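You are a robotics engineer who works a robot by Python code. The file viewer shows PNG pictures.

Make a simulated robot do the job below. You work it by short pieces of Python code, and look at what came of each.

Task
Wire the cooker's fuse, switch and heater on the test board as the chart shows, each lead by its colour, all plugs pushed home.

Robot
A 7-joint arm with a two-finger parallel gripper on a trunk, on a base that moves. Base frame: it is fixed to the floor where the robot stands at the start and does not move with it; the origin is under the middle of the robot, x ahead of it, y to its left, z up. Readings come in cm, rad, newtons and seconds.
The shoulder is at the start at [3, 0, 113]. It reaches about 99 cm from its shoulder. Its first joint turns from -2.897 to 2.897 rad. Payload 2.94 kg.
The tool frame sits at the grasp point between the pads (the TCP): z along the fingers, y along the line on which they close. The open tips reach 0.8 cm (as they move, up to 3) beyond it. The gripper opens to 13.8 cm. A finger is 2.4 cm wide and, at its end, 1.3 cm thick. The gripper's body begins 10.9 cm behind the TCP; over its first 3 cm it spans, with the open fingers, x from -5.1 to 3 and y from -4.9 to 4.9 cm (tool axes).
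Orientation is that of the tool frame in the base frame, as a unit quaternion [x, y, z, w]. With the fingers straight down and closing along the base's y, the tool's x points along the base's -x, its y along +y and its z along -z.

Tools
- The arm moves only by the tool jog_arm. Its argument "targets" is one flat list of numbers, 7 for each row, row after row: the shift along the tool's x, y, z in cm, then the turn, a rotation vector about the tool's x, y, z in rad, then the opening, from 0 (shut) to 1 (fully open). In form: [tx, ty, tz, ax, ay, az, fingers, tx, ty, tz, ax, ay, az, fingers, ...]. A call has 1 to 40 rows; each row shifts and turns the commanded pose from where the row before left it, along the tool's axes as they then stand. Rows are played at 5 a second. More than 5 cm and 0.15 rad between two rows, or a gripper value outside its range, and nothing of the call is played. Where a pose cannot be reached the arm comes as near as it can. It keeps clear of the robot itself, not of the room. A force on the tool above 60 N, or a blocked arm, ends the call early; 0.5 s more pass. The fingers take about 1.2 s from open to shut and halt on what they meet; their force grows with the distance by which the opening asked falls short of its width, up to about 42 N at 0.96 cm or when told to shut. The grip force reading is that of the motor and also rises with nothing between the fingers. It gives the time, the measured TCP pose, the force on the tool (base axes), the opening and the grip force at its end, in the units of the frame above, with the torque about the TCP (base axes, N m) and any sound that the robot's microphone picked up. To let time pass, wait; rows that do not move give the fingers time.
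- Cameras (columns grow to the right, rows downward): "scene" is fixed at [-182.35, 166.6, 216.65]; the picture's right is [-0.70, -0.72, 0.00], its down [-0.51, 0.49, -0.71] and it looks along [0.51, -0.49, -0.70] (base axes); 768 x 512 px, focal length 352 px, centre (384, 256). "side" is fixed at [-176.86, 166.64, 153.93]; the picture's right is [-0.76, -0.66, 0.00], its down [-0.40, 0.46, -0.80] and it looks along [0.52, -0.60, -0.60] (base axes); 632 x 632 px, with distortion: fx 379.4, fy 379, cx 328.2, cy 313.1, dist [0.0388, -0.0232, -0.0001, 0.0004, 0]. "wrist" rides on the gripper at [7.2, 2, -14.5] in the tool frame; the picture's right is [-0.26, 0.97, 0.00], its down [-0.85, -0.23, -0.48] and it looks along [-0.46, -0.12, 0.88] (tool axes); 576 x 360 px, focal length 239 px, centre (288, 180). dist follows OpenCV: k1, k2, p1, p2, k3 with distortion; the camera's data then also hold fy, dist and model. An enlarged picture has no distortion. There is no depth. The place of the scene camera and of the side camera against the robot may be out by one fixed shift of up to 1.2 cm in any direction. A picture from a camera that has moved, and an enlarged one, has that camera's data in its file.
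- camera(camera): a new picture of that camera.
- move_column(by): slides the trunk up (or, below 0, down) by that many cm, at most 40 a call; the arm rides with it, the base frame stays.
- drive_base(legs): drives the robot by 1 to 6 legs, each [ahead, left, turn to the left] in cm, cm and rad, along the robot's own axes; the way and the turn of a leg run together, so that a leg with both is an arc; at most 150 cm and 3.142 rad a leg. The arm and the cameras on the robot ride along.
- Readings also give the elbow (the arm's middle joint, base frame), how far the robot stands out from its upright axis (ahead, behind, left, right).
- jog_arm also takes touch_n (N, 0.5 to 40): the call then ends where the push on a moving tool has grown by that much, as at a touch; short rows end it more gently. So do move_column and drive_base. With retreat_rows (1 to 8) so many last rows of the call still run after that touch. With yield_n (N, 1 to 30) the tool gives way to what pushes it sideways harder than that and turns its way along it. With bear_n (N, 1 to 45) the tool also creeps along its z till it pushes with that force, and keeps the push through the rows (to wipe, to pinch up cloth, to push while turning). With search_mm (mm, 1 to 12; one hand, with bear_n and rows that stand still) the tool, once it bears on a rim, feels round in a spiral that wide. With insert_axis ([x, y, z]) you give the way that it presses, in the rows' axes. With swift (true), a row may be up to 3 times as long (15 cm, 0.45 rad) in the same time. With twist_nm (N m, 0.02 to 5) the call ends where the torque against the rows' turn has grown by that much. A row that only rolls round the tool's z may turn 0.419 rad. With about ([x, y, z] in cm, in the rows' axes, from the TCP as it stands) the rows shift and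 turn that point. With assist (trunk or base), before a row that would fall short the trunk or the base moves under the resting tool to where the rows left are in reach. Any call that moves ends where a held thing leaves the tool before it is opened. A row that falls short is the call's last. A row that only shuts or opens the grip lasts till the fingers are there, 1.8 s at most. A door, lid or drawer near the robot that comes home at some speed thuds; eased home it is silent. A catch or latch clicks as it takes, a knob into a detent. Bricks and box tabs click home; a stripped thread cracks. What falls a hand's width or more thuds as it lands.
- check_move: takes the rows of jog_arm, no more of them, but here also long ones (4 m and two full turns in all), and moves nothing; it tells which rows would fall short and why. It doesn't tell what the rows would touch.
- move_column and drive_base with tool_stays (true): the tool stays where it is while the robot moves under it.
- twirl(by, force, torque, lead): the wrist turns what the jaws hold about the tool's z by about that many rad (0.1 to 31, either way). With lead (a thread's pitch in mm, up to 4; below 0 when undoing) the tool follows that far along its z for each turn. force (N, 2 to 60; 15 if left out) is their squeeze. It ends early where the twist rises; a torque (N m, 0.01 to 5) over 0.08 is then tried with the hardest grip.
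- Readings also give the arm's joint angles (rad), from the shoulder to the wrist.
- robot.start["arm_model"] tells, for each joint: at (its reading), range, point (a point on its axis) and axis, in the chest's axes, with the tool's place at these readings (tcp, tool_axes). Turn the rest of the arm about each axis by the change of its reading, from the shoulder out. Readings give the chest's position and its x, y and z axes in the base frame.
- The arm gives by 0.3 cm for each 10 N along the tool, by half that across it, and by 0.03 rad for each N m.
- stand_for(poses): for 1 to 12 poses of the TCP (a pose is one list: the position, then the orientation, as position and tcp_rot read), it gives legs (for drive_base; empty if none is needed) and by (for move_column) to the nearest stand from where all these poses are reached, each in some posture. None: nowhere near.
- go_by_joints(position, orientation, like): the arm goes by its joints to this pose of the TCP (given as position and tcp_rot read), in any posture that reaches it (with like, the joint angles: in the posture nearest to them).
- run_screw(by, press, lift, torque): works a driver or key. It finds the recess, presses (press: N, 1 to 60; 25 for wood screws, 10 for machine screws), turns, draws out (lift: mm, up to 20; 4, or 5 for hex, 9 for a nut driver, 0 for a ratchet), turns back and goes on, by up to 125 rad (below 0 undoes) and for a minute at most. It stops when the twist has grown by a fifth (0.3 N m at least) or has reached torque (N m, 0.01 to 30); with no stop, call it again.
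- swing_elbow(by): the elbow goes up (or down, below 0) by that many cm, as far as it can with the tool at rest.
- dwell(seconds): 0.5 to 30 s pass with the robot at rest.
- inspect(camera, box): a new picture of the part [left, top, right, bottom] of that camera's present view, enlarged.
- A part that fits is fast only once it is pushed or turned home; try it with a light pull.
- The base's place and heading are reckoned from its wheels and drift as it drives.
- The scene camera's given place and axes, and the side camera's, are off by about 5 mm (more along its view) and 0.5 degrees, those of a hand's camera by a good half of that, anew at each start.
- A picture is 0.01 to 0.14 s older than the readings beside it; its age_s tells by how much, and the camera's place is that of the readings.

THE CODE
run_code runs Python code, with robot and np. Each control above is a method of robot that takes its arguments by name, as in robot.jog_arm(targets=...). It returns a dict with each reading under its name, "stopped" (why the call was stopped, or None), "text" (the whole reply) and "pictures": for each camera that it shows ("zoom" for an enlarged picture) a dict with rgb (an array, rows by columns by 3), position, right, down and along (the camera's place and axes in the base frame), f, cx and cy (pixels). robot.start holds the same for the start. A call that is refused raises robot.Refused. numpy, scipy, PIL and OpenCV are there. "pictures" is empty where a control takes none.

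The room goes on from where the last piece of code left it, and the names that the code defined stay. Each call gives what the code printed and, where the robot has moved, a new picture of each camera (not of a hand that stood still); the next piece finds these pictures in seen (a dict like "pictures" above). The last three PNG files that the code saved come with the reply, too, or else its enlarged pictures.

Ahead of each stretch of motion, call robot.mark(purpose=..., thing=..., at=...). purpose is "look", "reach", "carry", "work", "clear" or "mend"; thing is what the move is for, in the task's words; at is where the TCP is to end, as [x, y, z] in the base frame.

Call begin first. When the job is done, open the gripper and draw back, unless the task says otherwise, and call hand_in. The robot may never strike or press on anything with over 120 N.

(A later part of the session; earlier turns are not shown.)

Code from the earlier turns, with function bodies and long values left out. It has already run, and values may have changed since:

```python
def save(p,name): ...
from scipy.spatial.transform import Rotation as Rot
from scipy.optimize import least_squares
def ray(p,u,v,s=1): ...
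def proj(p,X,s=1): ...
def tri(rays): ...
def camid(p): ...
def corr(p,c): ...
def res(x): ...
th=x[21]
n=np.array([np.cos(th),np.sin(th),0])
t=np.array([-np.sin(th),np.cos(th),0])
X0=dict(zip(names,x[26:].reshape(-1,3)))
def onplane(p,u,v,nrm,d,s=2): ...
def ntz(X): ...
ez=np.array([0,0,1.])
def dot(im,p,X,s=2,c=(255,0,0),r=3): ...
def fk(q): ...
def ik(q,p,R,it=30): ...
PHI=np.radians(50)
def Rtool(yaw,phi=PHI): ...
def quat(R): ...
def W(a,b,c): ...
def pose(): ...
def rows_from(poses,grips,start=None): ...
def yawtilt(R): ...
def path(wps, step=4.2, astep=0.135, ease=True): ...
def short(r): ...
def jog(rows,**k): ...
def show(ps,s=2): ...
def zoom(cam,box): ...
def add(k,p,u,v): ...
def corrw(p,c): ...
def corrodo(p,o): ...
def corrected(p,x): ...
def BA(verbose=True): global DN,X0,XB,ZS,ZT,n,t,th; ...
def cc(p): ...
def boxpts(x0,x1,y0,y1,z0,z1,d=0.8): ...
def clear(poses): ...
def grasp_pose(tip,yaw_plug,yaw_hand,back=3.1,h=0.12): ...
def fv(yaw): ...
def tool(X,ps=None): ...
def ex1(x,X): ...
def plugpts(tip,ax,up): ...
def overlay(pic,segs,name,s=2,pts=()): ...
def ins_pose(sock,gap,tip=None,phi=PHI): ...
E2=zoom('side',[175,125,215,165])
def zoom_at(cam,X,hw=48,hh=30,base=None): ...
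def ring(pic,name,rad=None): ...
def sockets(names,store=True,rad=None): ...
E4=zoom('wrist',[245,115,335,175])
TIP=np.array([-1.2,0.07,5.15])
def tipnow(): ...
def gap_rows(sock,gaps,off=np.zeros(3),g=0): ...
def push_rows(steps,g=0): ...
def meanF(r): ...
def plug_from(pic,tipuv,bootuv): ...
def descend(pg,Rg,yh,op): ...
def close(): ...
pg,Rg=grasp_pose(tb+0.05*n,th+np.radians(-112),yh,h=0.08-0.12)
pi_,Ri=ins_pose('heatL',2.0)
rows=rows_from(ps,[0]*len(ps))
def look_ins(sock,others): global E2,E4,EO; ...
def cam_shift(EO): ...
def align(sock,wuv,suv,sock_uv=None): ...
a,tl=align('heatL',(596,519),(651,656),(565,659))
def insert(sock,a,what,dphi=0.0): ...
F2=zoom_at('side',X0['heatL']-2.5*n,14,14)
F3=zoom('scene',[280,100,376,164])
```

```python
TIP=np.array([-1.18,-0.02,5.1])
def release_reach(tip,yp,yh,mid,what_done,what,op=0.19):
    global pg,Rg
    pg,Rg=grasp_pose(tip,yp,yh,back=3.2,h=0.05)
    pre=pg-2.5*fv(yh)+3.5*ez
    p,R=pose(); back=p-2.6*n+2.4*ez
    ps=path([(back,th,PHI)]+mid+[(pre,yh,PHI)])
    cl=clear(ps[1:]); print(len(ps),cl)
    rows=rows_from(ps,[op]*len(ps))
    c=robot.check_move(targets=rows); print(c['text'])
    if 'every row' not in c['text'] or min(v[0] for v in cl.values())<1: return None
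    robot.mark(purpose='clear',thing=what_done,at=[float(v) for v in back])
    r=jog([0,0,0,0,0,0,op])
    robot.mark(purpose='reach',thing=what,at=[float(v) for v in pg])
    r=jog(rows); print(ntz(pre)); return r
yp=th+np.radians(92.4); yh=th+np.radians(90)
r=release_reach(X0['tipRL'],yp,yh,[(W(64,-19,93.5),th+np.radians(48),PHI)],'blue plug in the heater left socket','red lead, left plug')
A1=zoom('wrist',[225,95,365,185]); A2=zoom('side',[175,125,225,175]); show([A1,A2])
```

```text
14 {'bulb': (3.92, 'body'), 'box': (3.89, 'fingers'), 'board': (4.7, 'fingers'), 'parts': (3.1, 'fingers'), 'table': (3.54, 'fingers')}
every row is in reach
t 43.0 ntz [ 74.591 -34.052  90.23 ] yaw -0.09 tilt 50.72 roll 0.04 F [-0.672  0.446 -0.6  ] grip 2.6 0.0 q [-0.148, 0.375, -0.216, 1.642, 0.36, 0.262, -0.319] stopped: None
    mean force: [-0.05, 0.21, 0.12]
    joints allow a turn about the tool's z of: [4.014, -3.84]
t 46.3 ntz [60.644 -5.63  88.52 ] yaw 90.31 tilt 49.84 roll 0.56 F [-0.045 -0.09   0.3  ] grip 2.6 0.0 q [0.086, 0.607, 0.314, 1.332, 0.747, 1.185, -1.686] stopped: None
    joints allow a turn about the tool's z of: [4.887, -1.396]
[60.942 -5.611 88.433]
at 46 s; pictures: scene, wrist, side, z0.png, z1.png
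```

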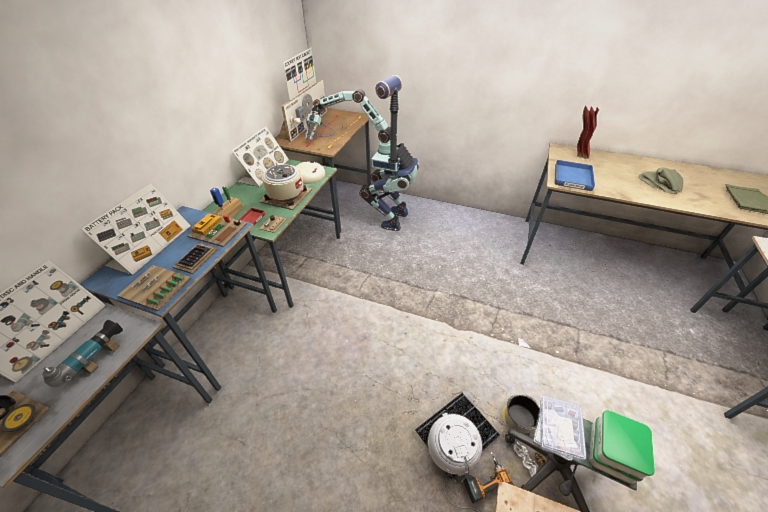

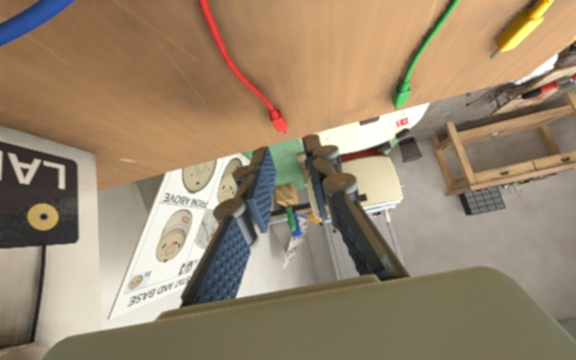

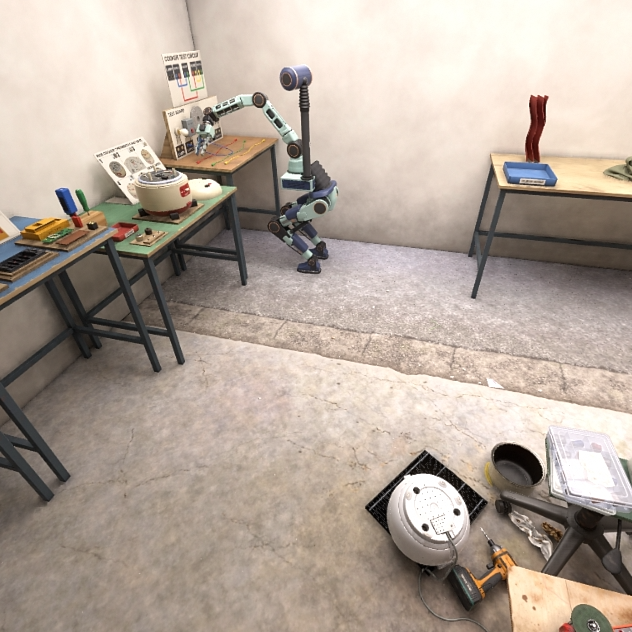

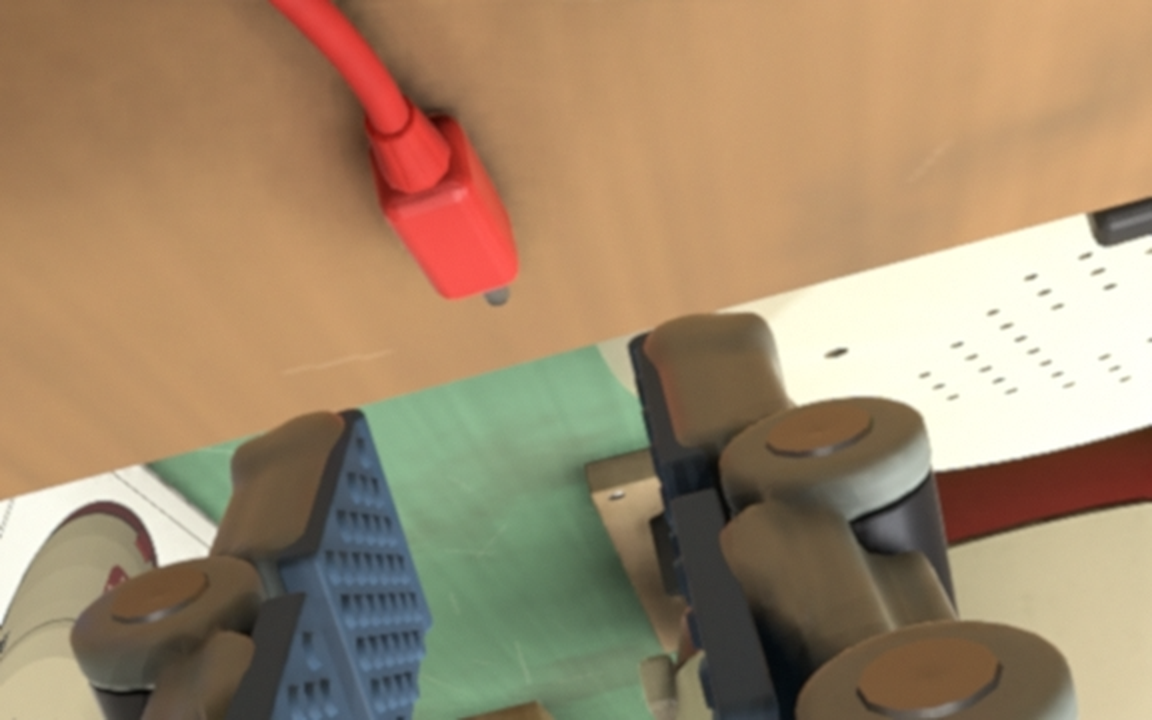

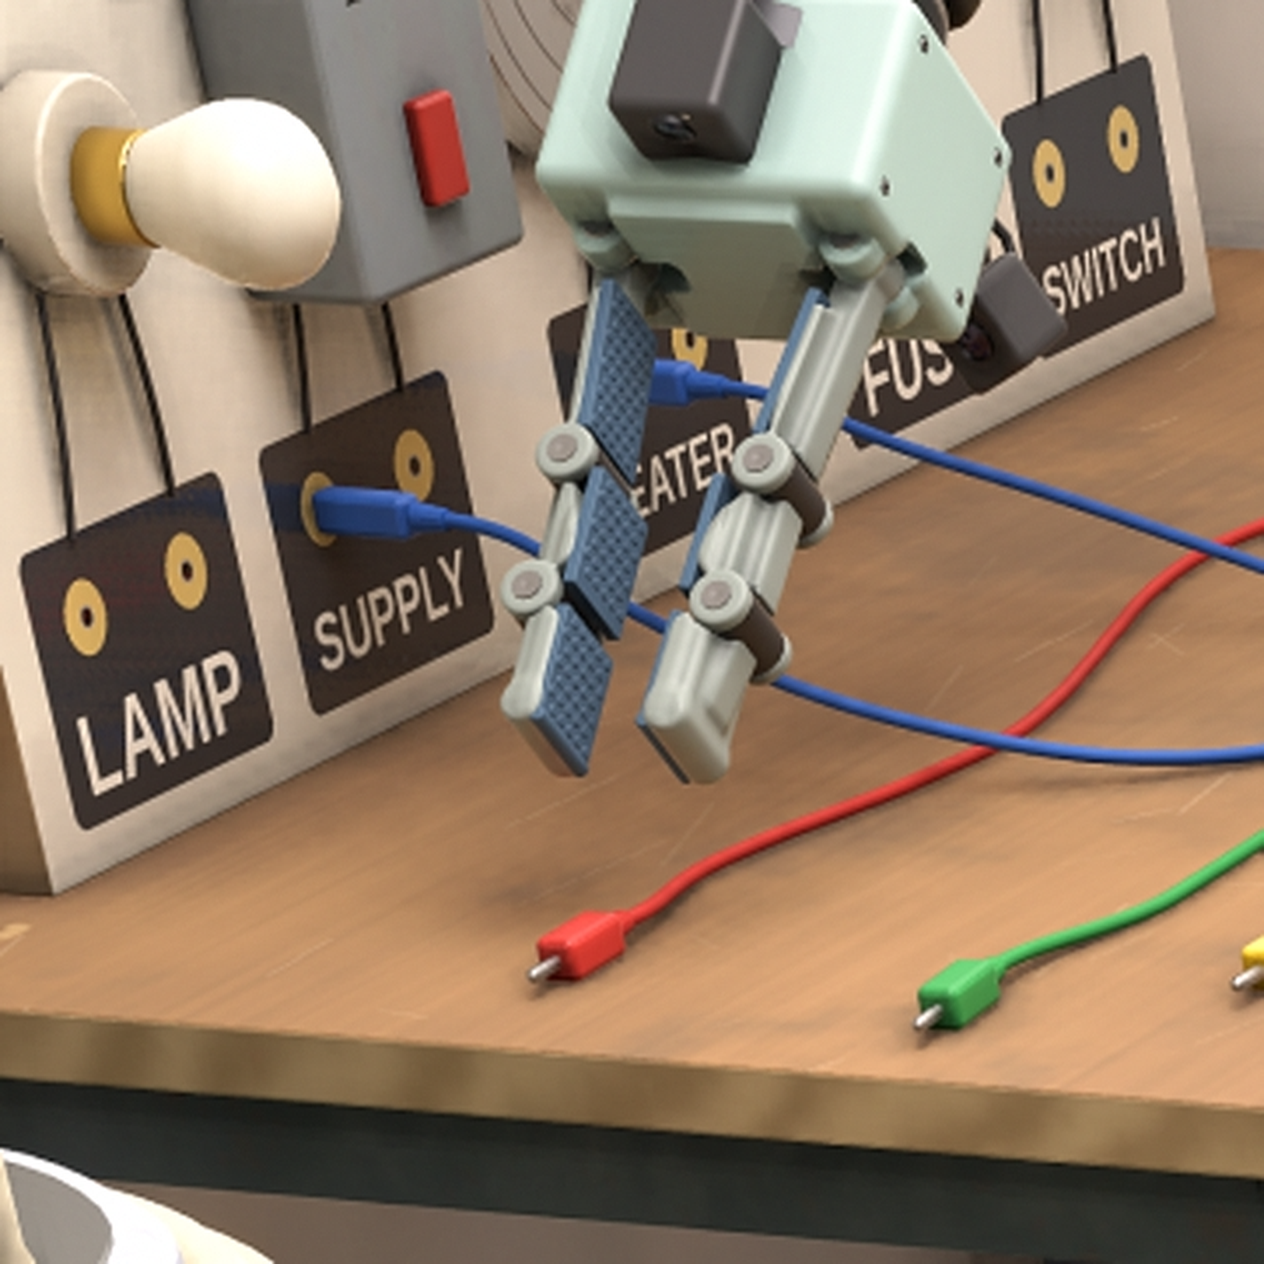

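```python
w0=robot.start['pictures']['wrist']
Rw0=Rot.from_quat(robot.start['tcp_rot']).as_matrix()
def camB(p): 
    B=np.stack([p['right'],p['down'],p['along']],1); U,_,Vt=np.linalg.svd(B); return U@Vt
TCR=Rw0.T@camB(w0); TCP_=Rw0.T@(w0['position']-np.array(robot.start['position'])); print(TCP_)
def picpose(p):
    R=camB(p)@TCR.T; return p['position']-R@TCP_,R
def hand_offset(Aw,wuv,T,As=None,corners=(),w=2.6):
    p,R=picpose(Aw); q=cc(Aw)
    def f(d):
        r=[d/0.12]; q2=dict(q); q2['position']=q['position']+d
        r.append((proj(q2,T,2)-wuv)/4)
        for sy,uv in corners: r.append((proj(cc(As),p+d+R@np.array([1.22,sy*(w/2+0.03),2.86]),2)-uv)/2)
        return np.concatenate(r)
    s=least_squares(f,np.zeros(3)); print('offset',ntz(s.x),'res',s.fun[3:],'pic-vs-reading',ntz(p-pose()[0]))
    return p+s.x,R
def grab(tip,yp,yh,true_pose,op=0.19,h=0.04,back=3.2):
    pg,Rg=grasp_pose(tip,yp,yh,back=back,h=h)
    pg=pg+(pose()[0]-true_pose[0])
    r=descend(pg,Rg,yh,op)
    if r['stopped']: return r
    return close()
plug_from(A1,(497,294),(389,120))
tp=hand_offset(A1,(497,294),X0['tipRL'],A2,[(-1,(585,777)),(1,(688,784))])
r=grab(X0['tipRL'],yp,yh,tp); PG=pose()
B3=zoom('wrist',[245,115,335,175]); B4=zoom('side',[180,135,220,175]); show([B3,B4])
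```

```text
[  7.201   1.881 -14.648]
tip [60.87   1.486 82.599] len 4.98 yaw 92.8
offset [-0.047  0.071 -0.014] res [ 0.325  0.092  2.474  0.146 -2.312 -0.38 ] pic-vs-reading [-0.215 -0.044  0.138]
t 48.9 ntz [61.037 -3.067 84.84 ] yaw 89.94 tilt 50.03 roll 0.13 F [-0.537  0.267 -0.1  ] grip 2.6 0.0 q [0.033, 0.654, 0.298, 1.363, 0.78, 1.091, -1.731] stopped: None
    joints allow a turn about the tool's z of: [4.887, -2.269]
t 50.0 ntz [61.037 -3.067 84.83 ] yaw 89.78 tilt 50.19 roll 0.16 F [-0.804 -0.717  0.   ] grip 1.12 42.2 q [0.033, 0.654, 0.298, 1.363, 0.78, 1.091, -1.731] stopped: None
    mean force: [-0.04, -0.14, -0.01]
    joints allow a turn about the tool's z of: [4.887, -2.269]
at 50 s; pictures: scene, wrist, side, z0.png, z1.png
```

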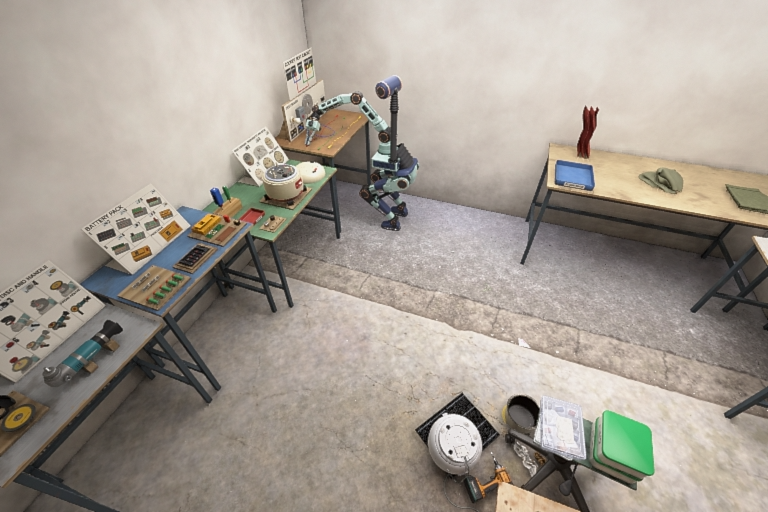

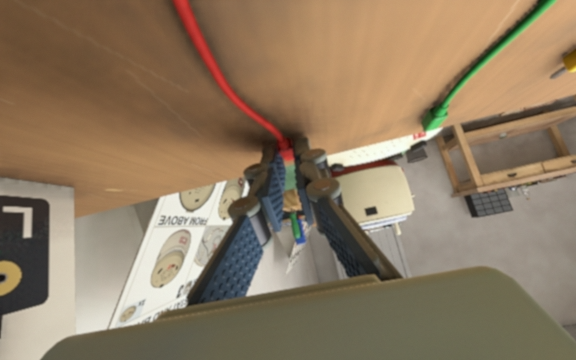

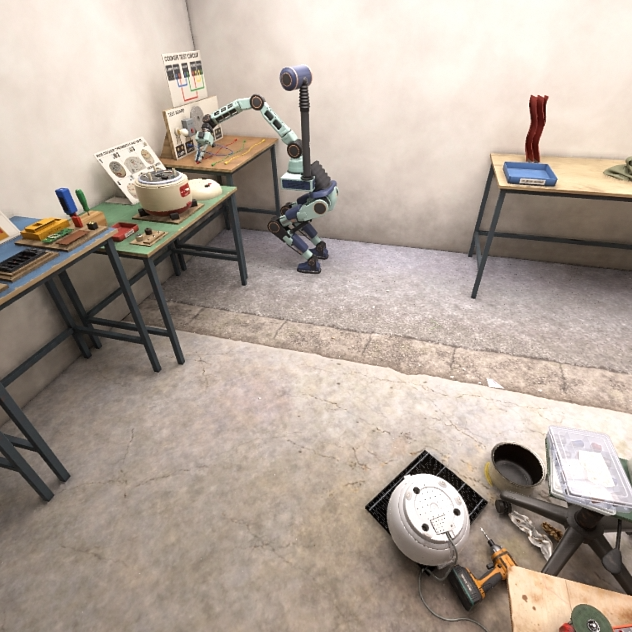

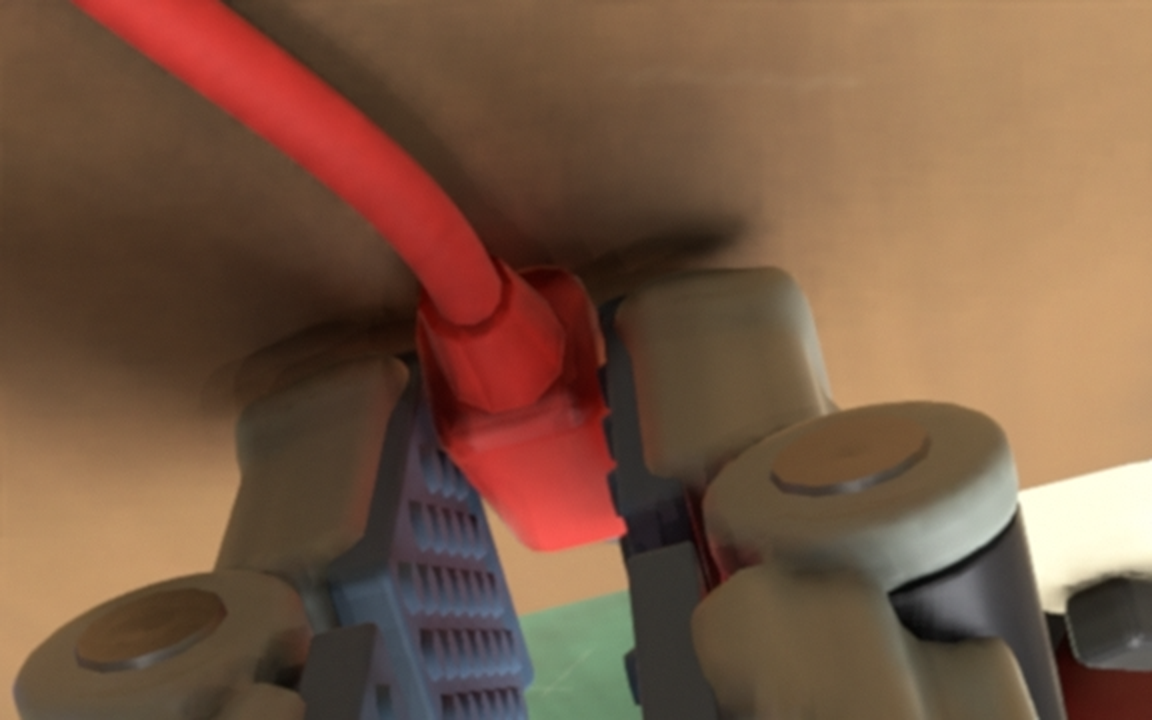

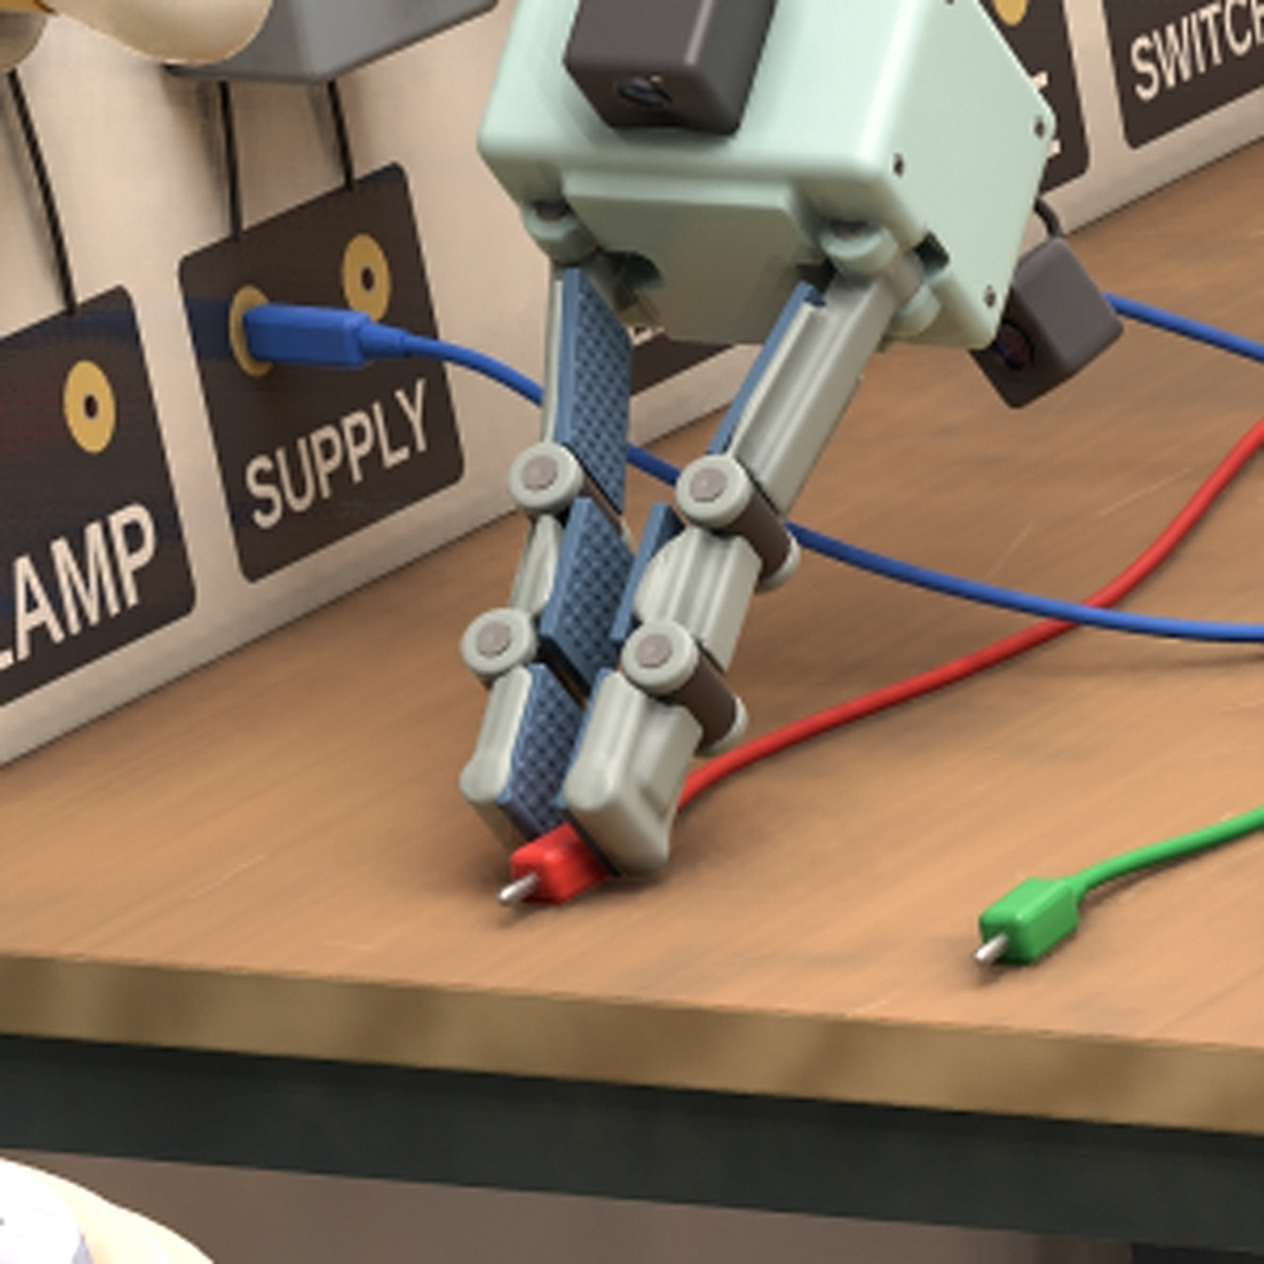

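```python
def carry(sock,wps,what):
    pi_,Ri=ins_pose(sock,2.0)
    ps=path(wps+[(pi_-2*n+0.2*ez,th+wps[-1][1]*0-0+0.05*(wps[-1][1]-th),PHI),(pi_,th,PHI)],step=3.6,astep=0.125)
    cl=clear(ps[1:]); print(len(ps),cl); rows=rows_from(ps,[0]*len(ps)); c=robot.check_move(targets=rows); print(c['text'])
    if 'every row' not in c['text'] or min(v[0] for v in cl.values())<1: return None
    robot.mark(purpose='carry',thing=what,at=[float(v) for v in pi_])
    r=jog(rows); print(ntz(pi_)); return r
TIP=np.array([-1.3,0.05,5.15])
p,R=pose()
r=carry('supR',[(p+3*ez-1.5*t,th+np.radians(83),PHI),(W(62,-19.5,92),th+np.radians(30),PHI)],'red lead, left plug, to the supply right socket')
look_ins('supR',['heatR','lampR','lampL'])
```

```text
15 {'bulb': (4.75, 'body'), 'box': (3.04, 'knuckles'), 'board': (3.75, 'fingers'), 'parts': (4.3, 'knuckles'), 'table': (3.36, 'fingers')}
every row is in reach
t 53.5 ntz [ 71.03 -23.88  90.41] yaw 0.33 tilt 50.22 roll -0.04 F [-0.493  0.58  -0.4  ] grip 1.12 42.5 q [-0.531, 0.319, -0.415, 1.73, -0.075, 0.251, 0.251] stopped: None
    joints allow a turn about the tool's z of: [3.665, -4.014]
[ 70.984 -24.025  90.329]
supR dt,dz,r [0.004 0.127 1.   ] n 16 err 0.006
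heatR dt,dz,r [-0.058  0.125  1.   ] n 72 err 0.01
lampR dt,dz,r [-0.008  0.137  1.   ] n 72 err 0.005
lampL dt,dz,r [0.014 0.138 1.   ] n 72 err 0.006
at 53 s; pictures: scene, wrist, side, z0.png, z1.png
```

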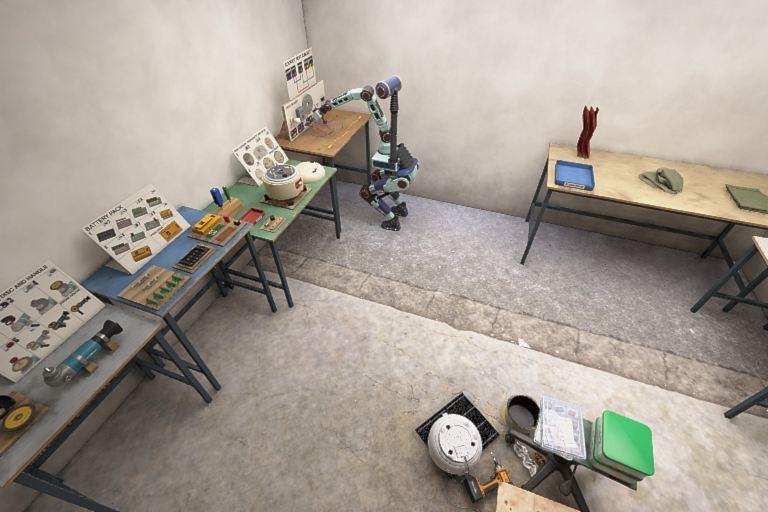

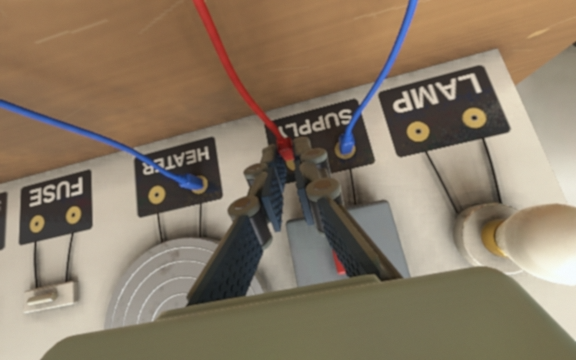

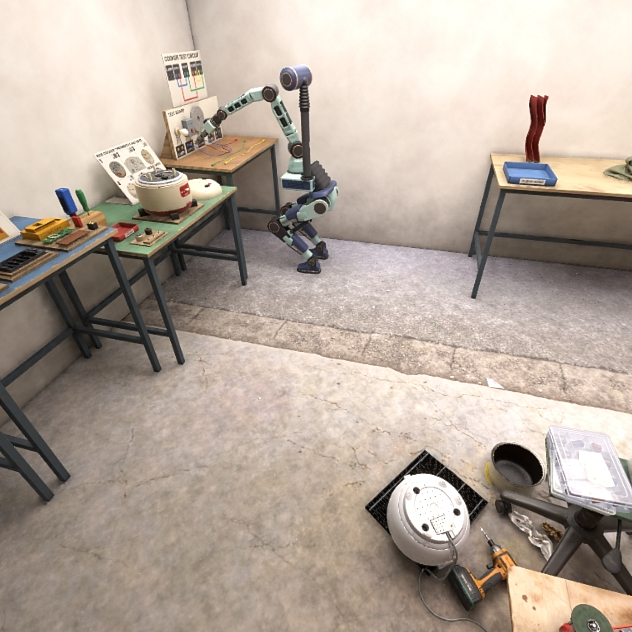

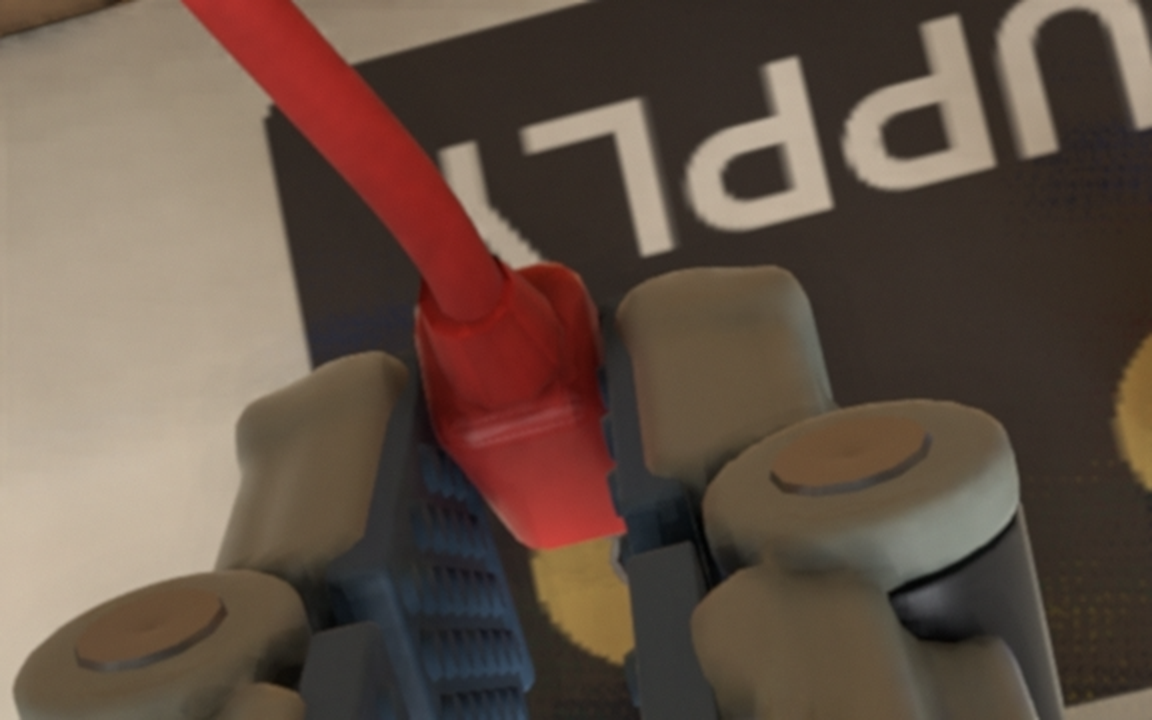

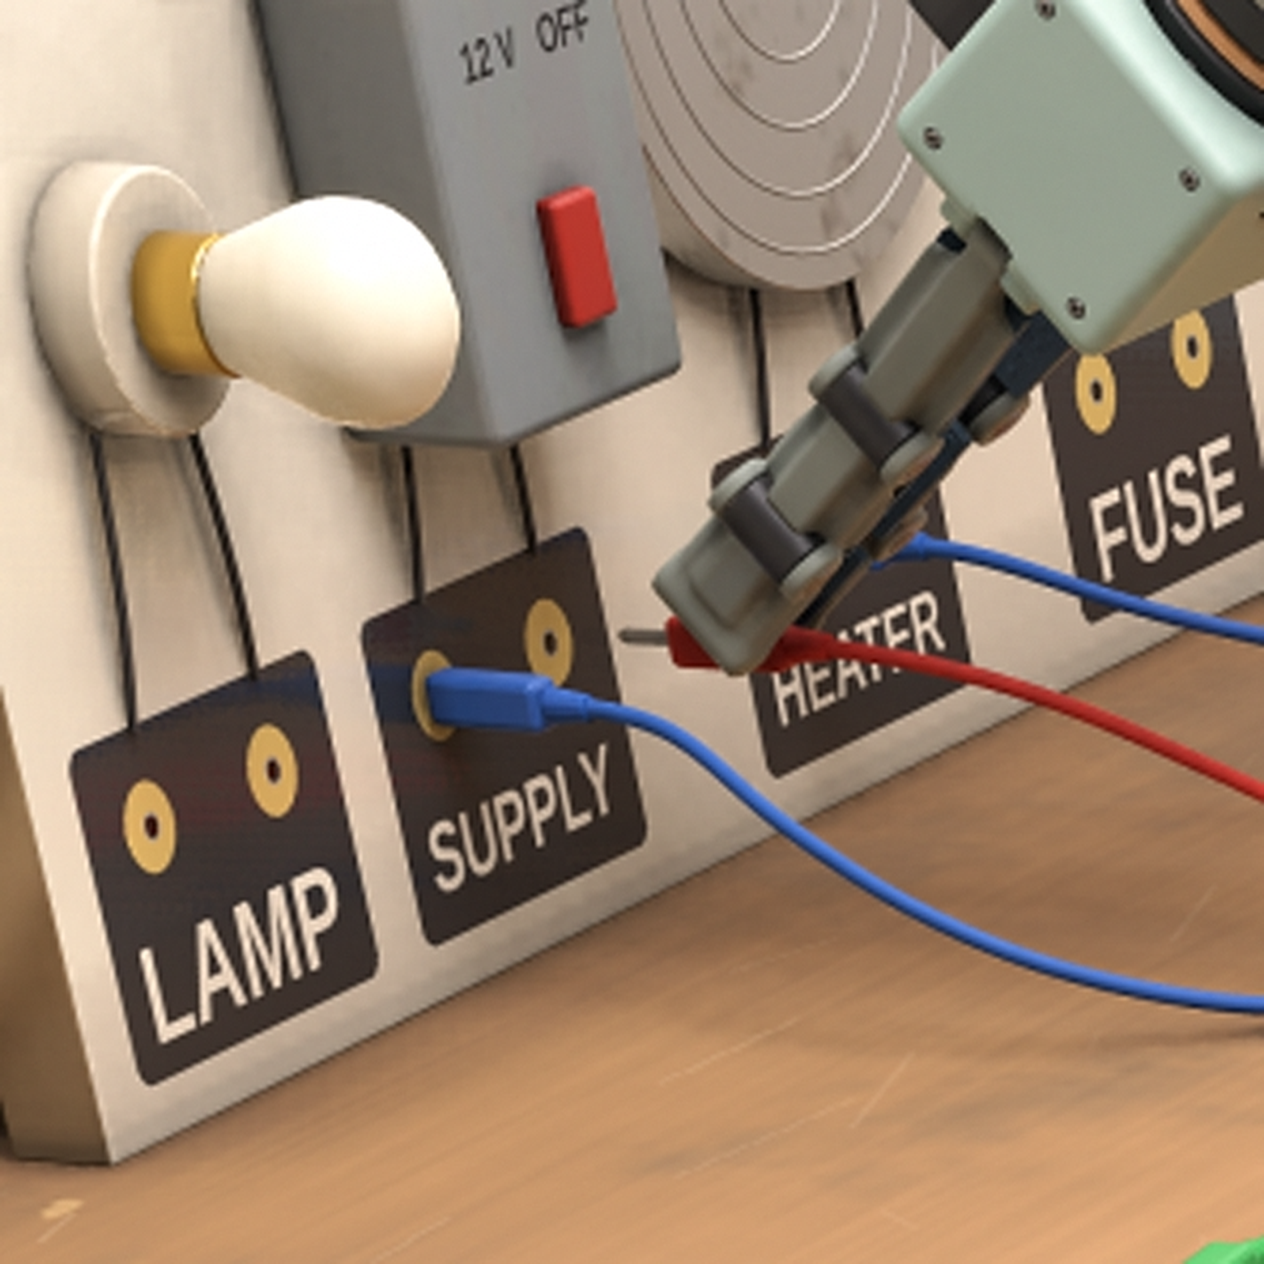

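```python
a,tl=align('supR',(617,526),(619,635),(550,643))
ok=insert('supR',a,'red plug into the supply right socket')
F2=zoom_at('side',X0['supR']-2.5*n,14,14); F3=zoom('scene',[280,100,376,164]); F4=zoom('scene',[318,104,354,128]); show([F2,F3,F4])
```

```text
side bias [-0.598 -0.656]
shift [ 0.045  0.02  -0.146] tip in tool [-1.598 -0.117  5.033] miss [0.01, 0.01] to go [ 1.799 -0.024 -0.258]
t 55.4 ntz [ 73.446 -23.987  90.24 ] yaw -0.07 tilt 50.31 roll -0.13 F [-1.567  0.892  2.3  ] grip 1.12 42.0 q [-0.476, 0.379, -0.374, 1.651, -0.042, 0.269, 0.225] stopped: None
    joints allow a turn about the tool's z of: [3.665, -4.014]
t 57.6 ntz [ 74.344 -23.932  90.24 ] yaw 0.03 tilt 49.7 roll -0.03 F [-18.473   1.486   3.   ] grip 1.12 41.9 q [-0.44, 0.41, -0.342, 1.595, -0.021, 0.302, 0.202] stopped: None
    joints allow a turn about the tool's z of: [3.665, -4.014]
    heard: snap
depth 1.52
t 58.7 ntz [ 74.438 -23.967  90.22 ] yaw 0.18 tilt 50.77 roll 0.03 F [5.944 2.292 0.2  ] grip 1.12 41.6 q [-0.452, 0.398, -0.354, 1.623, -0.03, 0.265, 0.211] stopped: None
    mean force: [4.54, 5.3, 0.14]
    joints allow a turn about the tool's z of: [3.665, -4.014]
pull [6.426 2.722 0.14 ] moved [ 0.094 -0.036 -0.02 ] depth 1.61
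at 59 s; pictures: scene, wrist, side, z0.png, z1.png, z2.png
```

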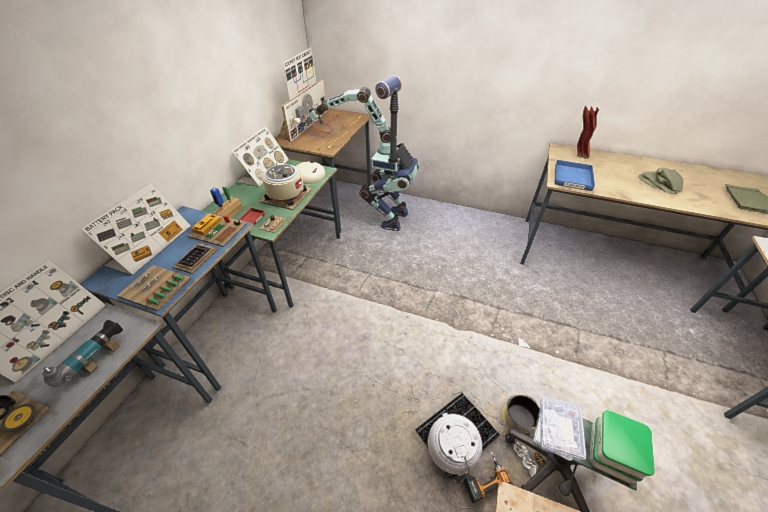

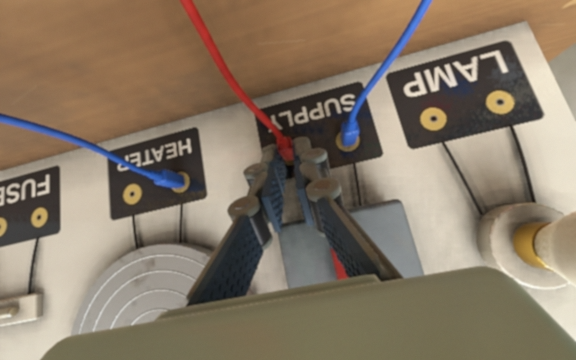

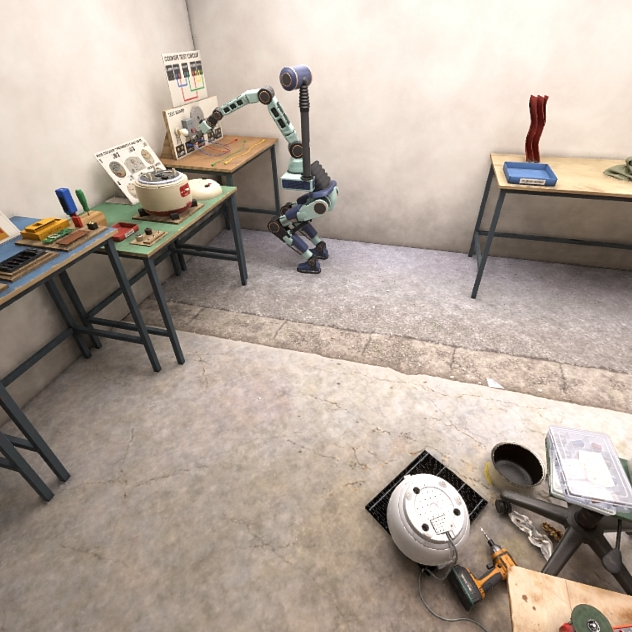

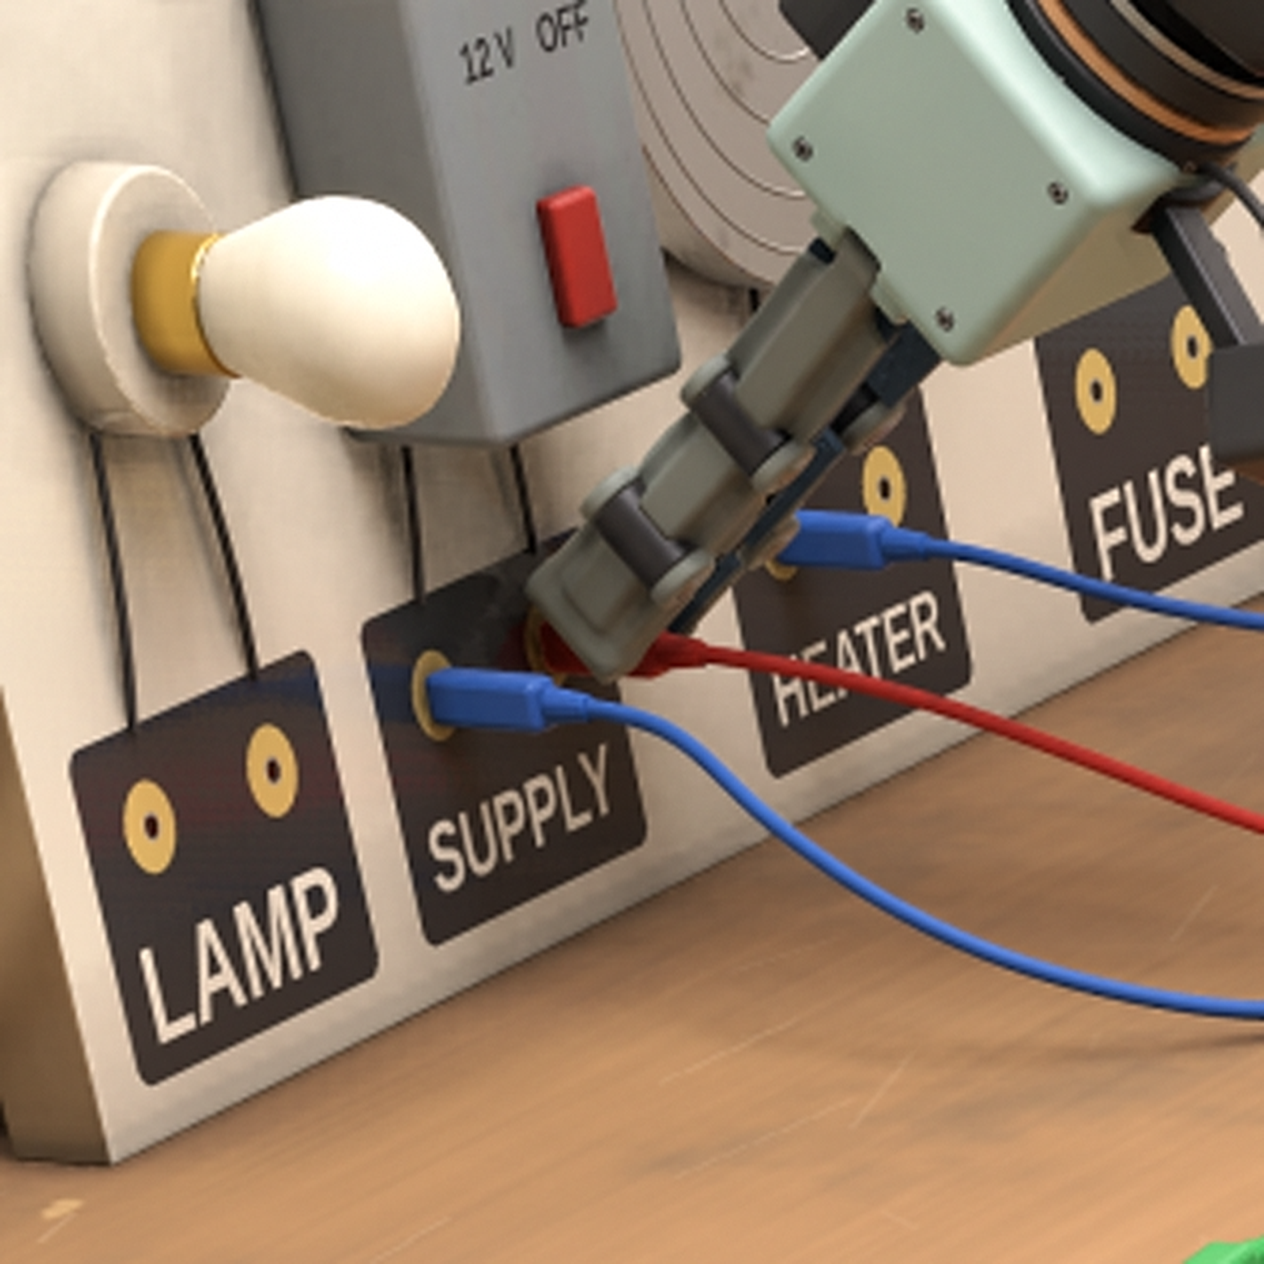

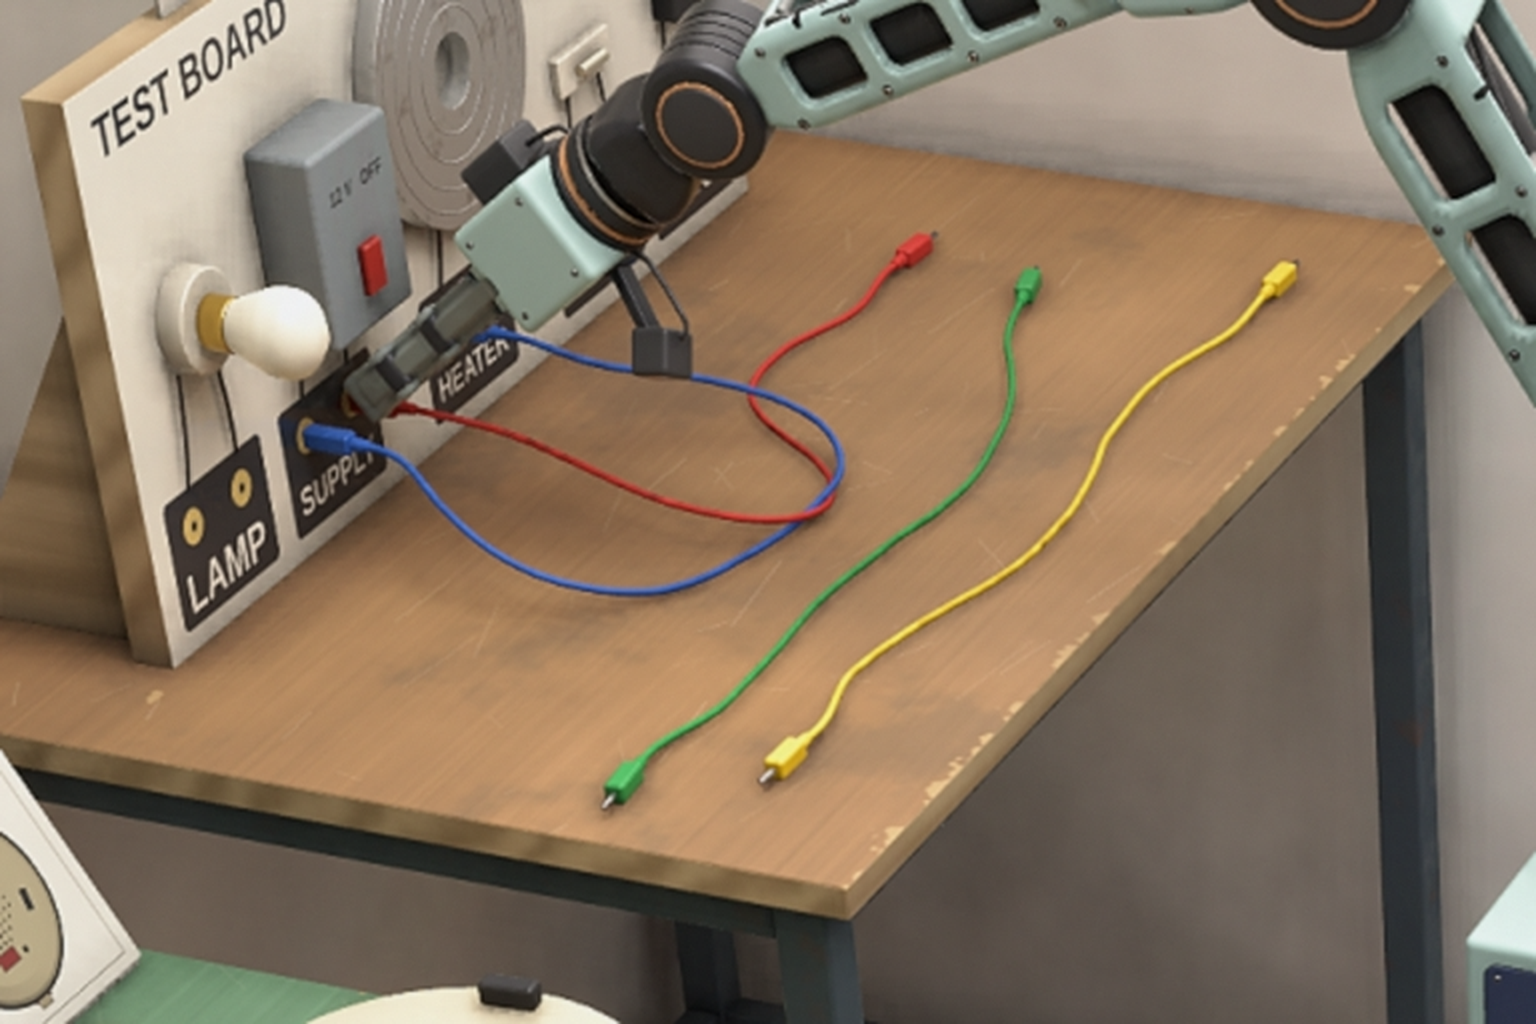

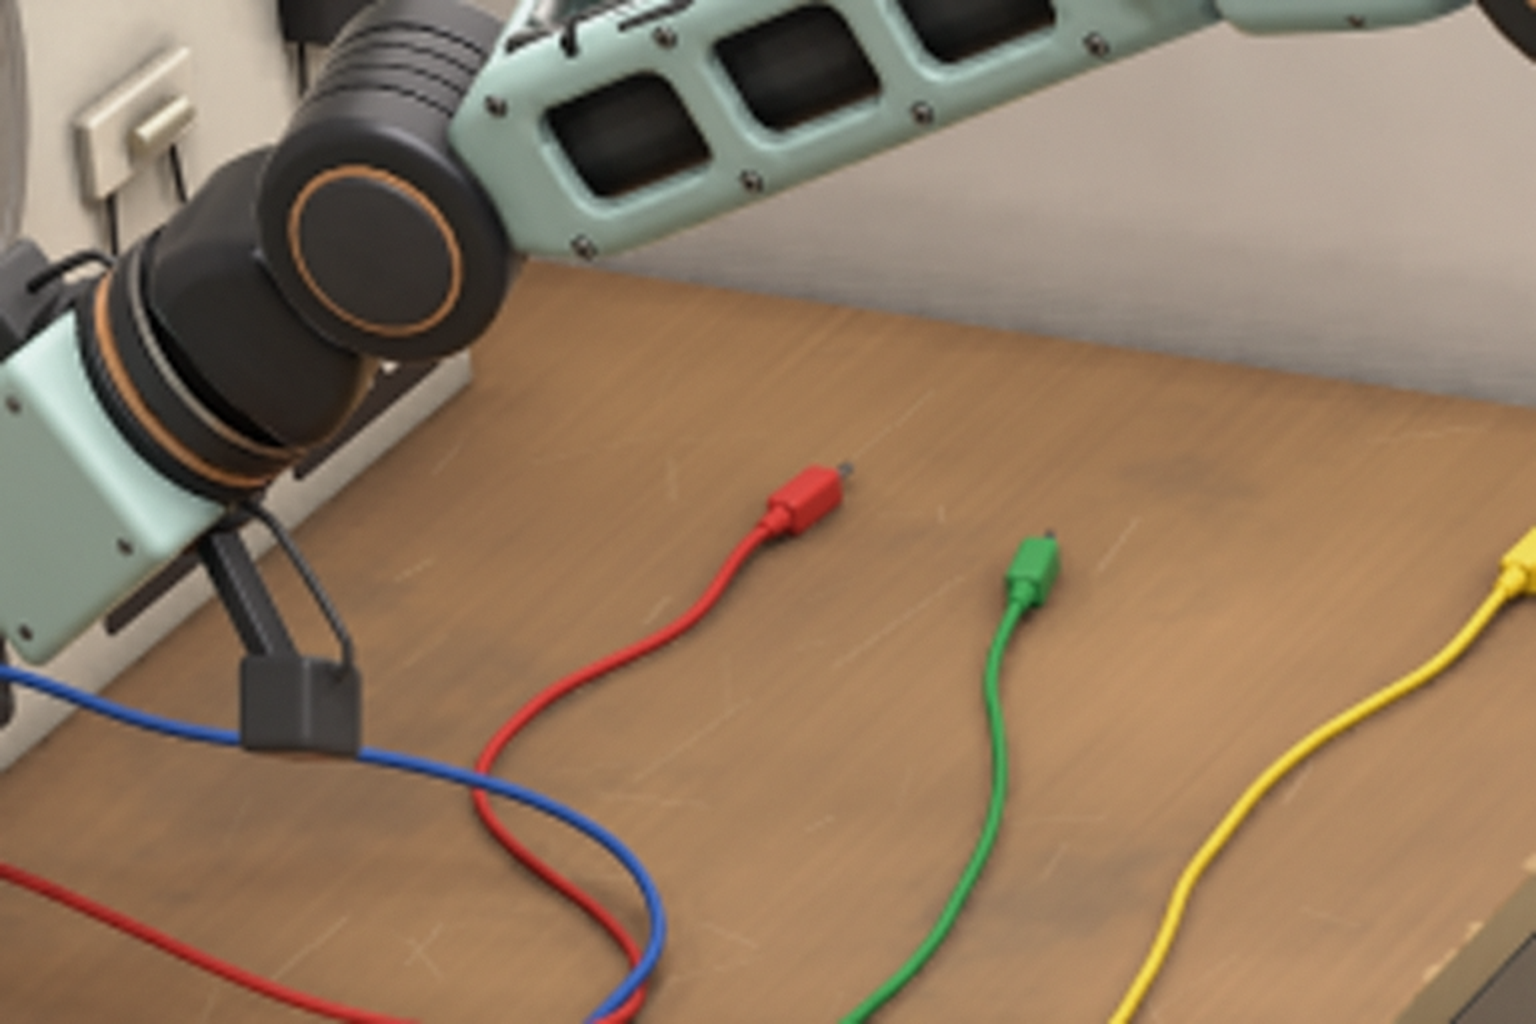

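```python
import inspect as _i
def insert(sock,a,what,dphi=0.0):
    go=X0[sock]-a; gn=go@n; lat=go-gn*n; p,R=pose()
    robot.mark(purpose='work',thing=what,at=[float(v) for v in p+go+1.35*n])
    s=np.array([0.25,0.55,0.8])*(gn-0.1); s=np.r_[s,gn-0.15,gn+0.05,gn+0.25,gn+0.45]
    ps=[(p+si*n+f*lat,R) for si,f in zip(s,[0.5,1,1,1,1,1,1])]
    r=jog(rows_from(ps,[0]*len(ps)),touch_n=5)
    if r['stopped']: print('stopped early; went',ntz(np.array(r['position'])-p),'of',gn); return False
    r=jog(push_rows([0.2]*5+[0.15]*5),touch_n=24)
    print('depth',round(float((np.array(r['position'])-p)@n-gn),2))
    if 'snap' not in r['text']: return False
    Fn=-np.array(r['force'])@n; back=(Fn+3.5)/22
    p1=np.array(r['position'])
    r=jog(push_rows([-back*0.5,-back*0.35,-back*0.15,0,0]))
    print('pull',meanF(r),'moved',ntz(np.array(r['position'])-p1),'depth',round(float((np.array(r['position'])-p)@n-gn),2))
    return True
tr,yp=plug_from(F4,(850,466),(764,529))
yh=max(yp,th+np.radians(-95))
r=release_reach(tr,yp,yh,[(W(65,-41,93.5),th+np.radians(-48),PHI)],'red plug in the supply right socket','red lead, right plug')
A1=zoom('wrist',[225,95,365,185]); A2=zoom('side',[200,120,244,164]); show([A1,A2])
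```

```text
tip [ 63.73  -66.513  82.599] len 4.98 yaw -94.8
15 {'bulb': (10.67, 'knuckles'), 'box': (1.28, 'fingers'), 'board': (3.75, 'fingers'), 'parts': (2.5, 'fingers'), 'table': (3.54, 'fingers')}
every row is in reach
t 59.7 ntz [ 74.282 -24.035  90.4  ] yaw 0.23 tilt 50.79 roll 0.13 F [ 0.448 -0.67   0.9  ] grip 2.6 0.1 q [-0.452, 0.398, -0.354, 1.623, -0.03, 0.265, 0.211] stopped: None
    mean force: [0.05, 0.44, 0.37]
    joints allow a turn about the tool's z of: [3.665, -4.014]
t 63.8 ntz [ 64.043 -59.33   88.74 ] yaw -95.07 tilt 50.31 roll -0.68 F [ 0.357  0.269 -0.3  ] grip 2.6 0.0 q [-0.363, 0.942, -1.009, 1.052, -0.105, 1.236, 1.381] stopped: None
    joints allow a turn about the tool's z of: [1.92, -4.712]
[ 64.335 -59.365  88.433]
at 64 s; pictures: scene, wrist, side, z0.png, z1.png
```

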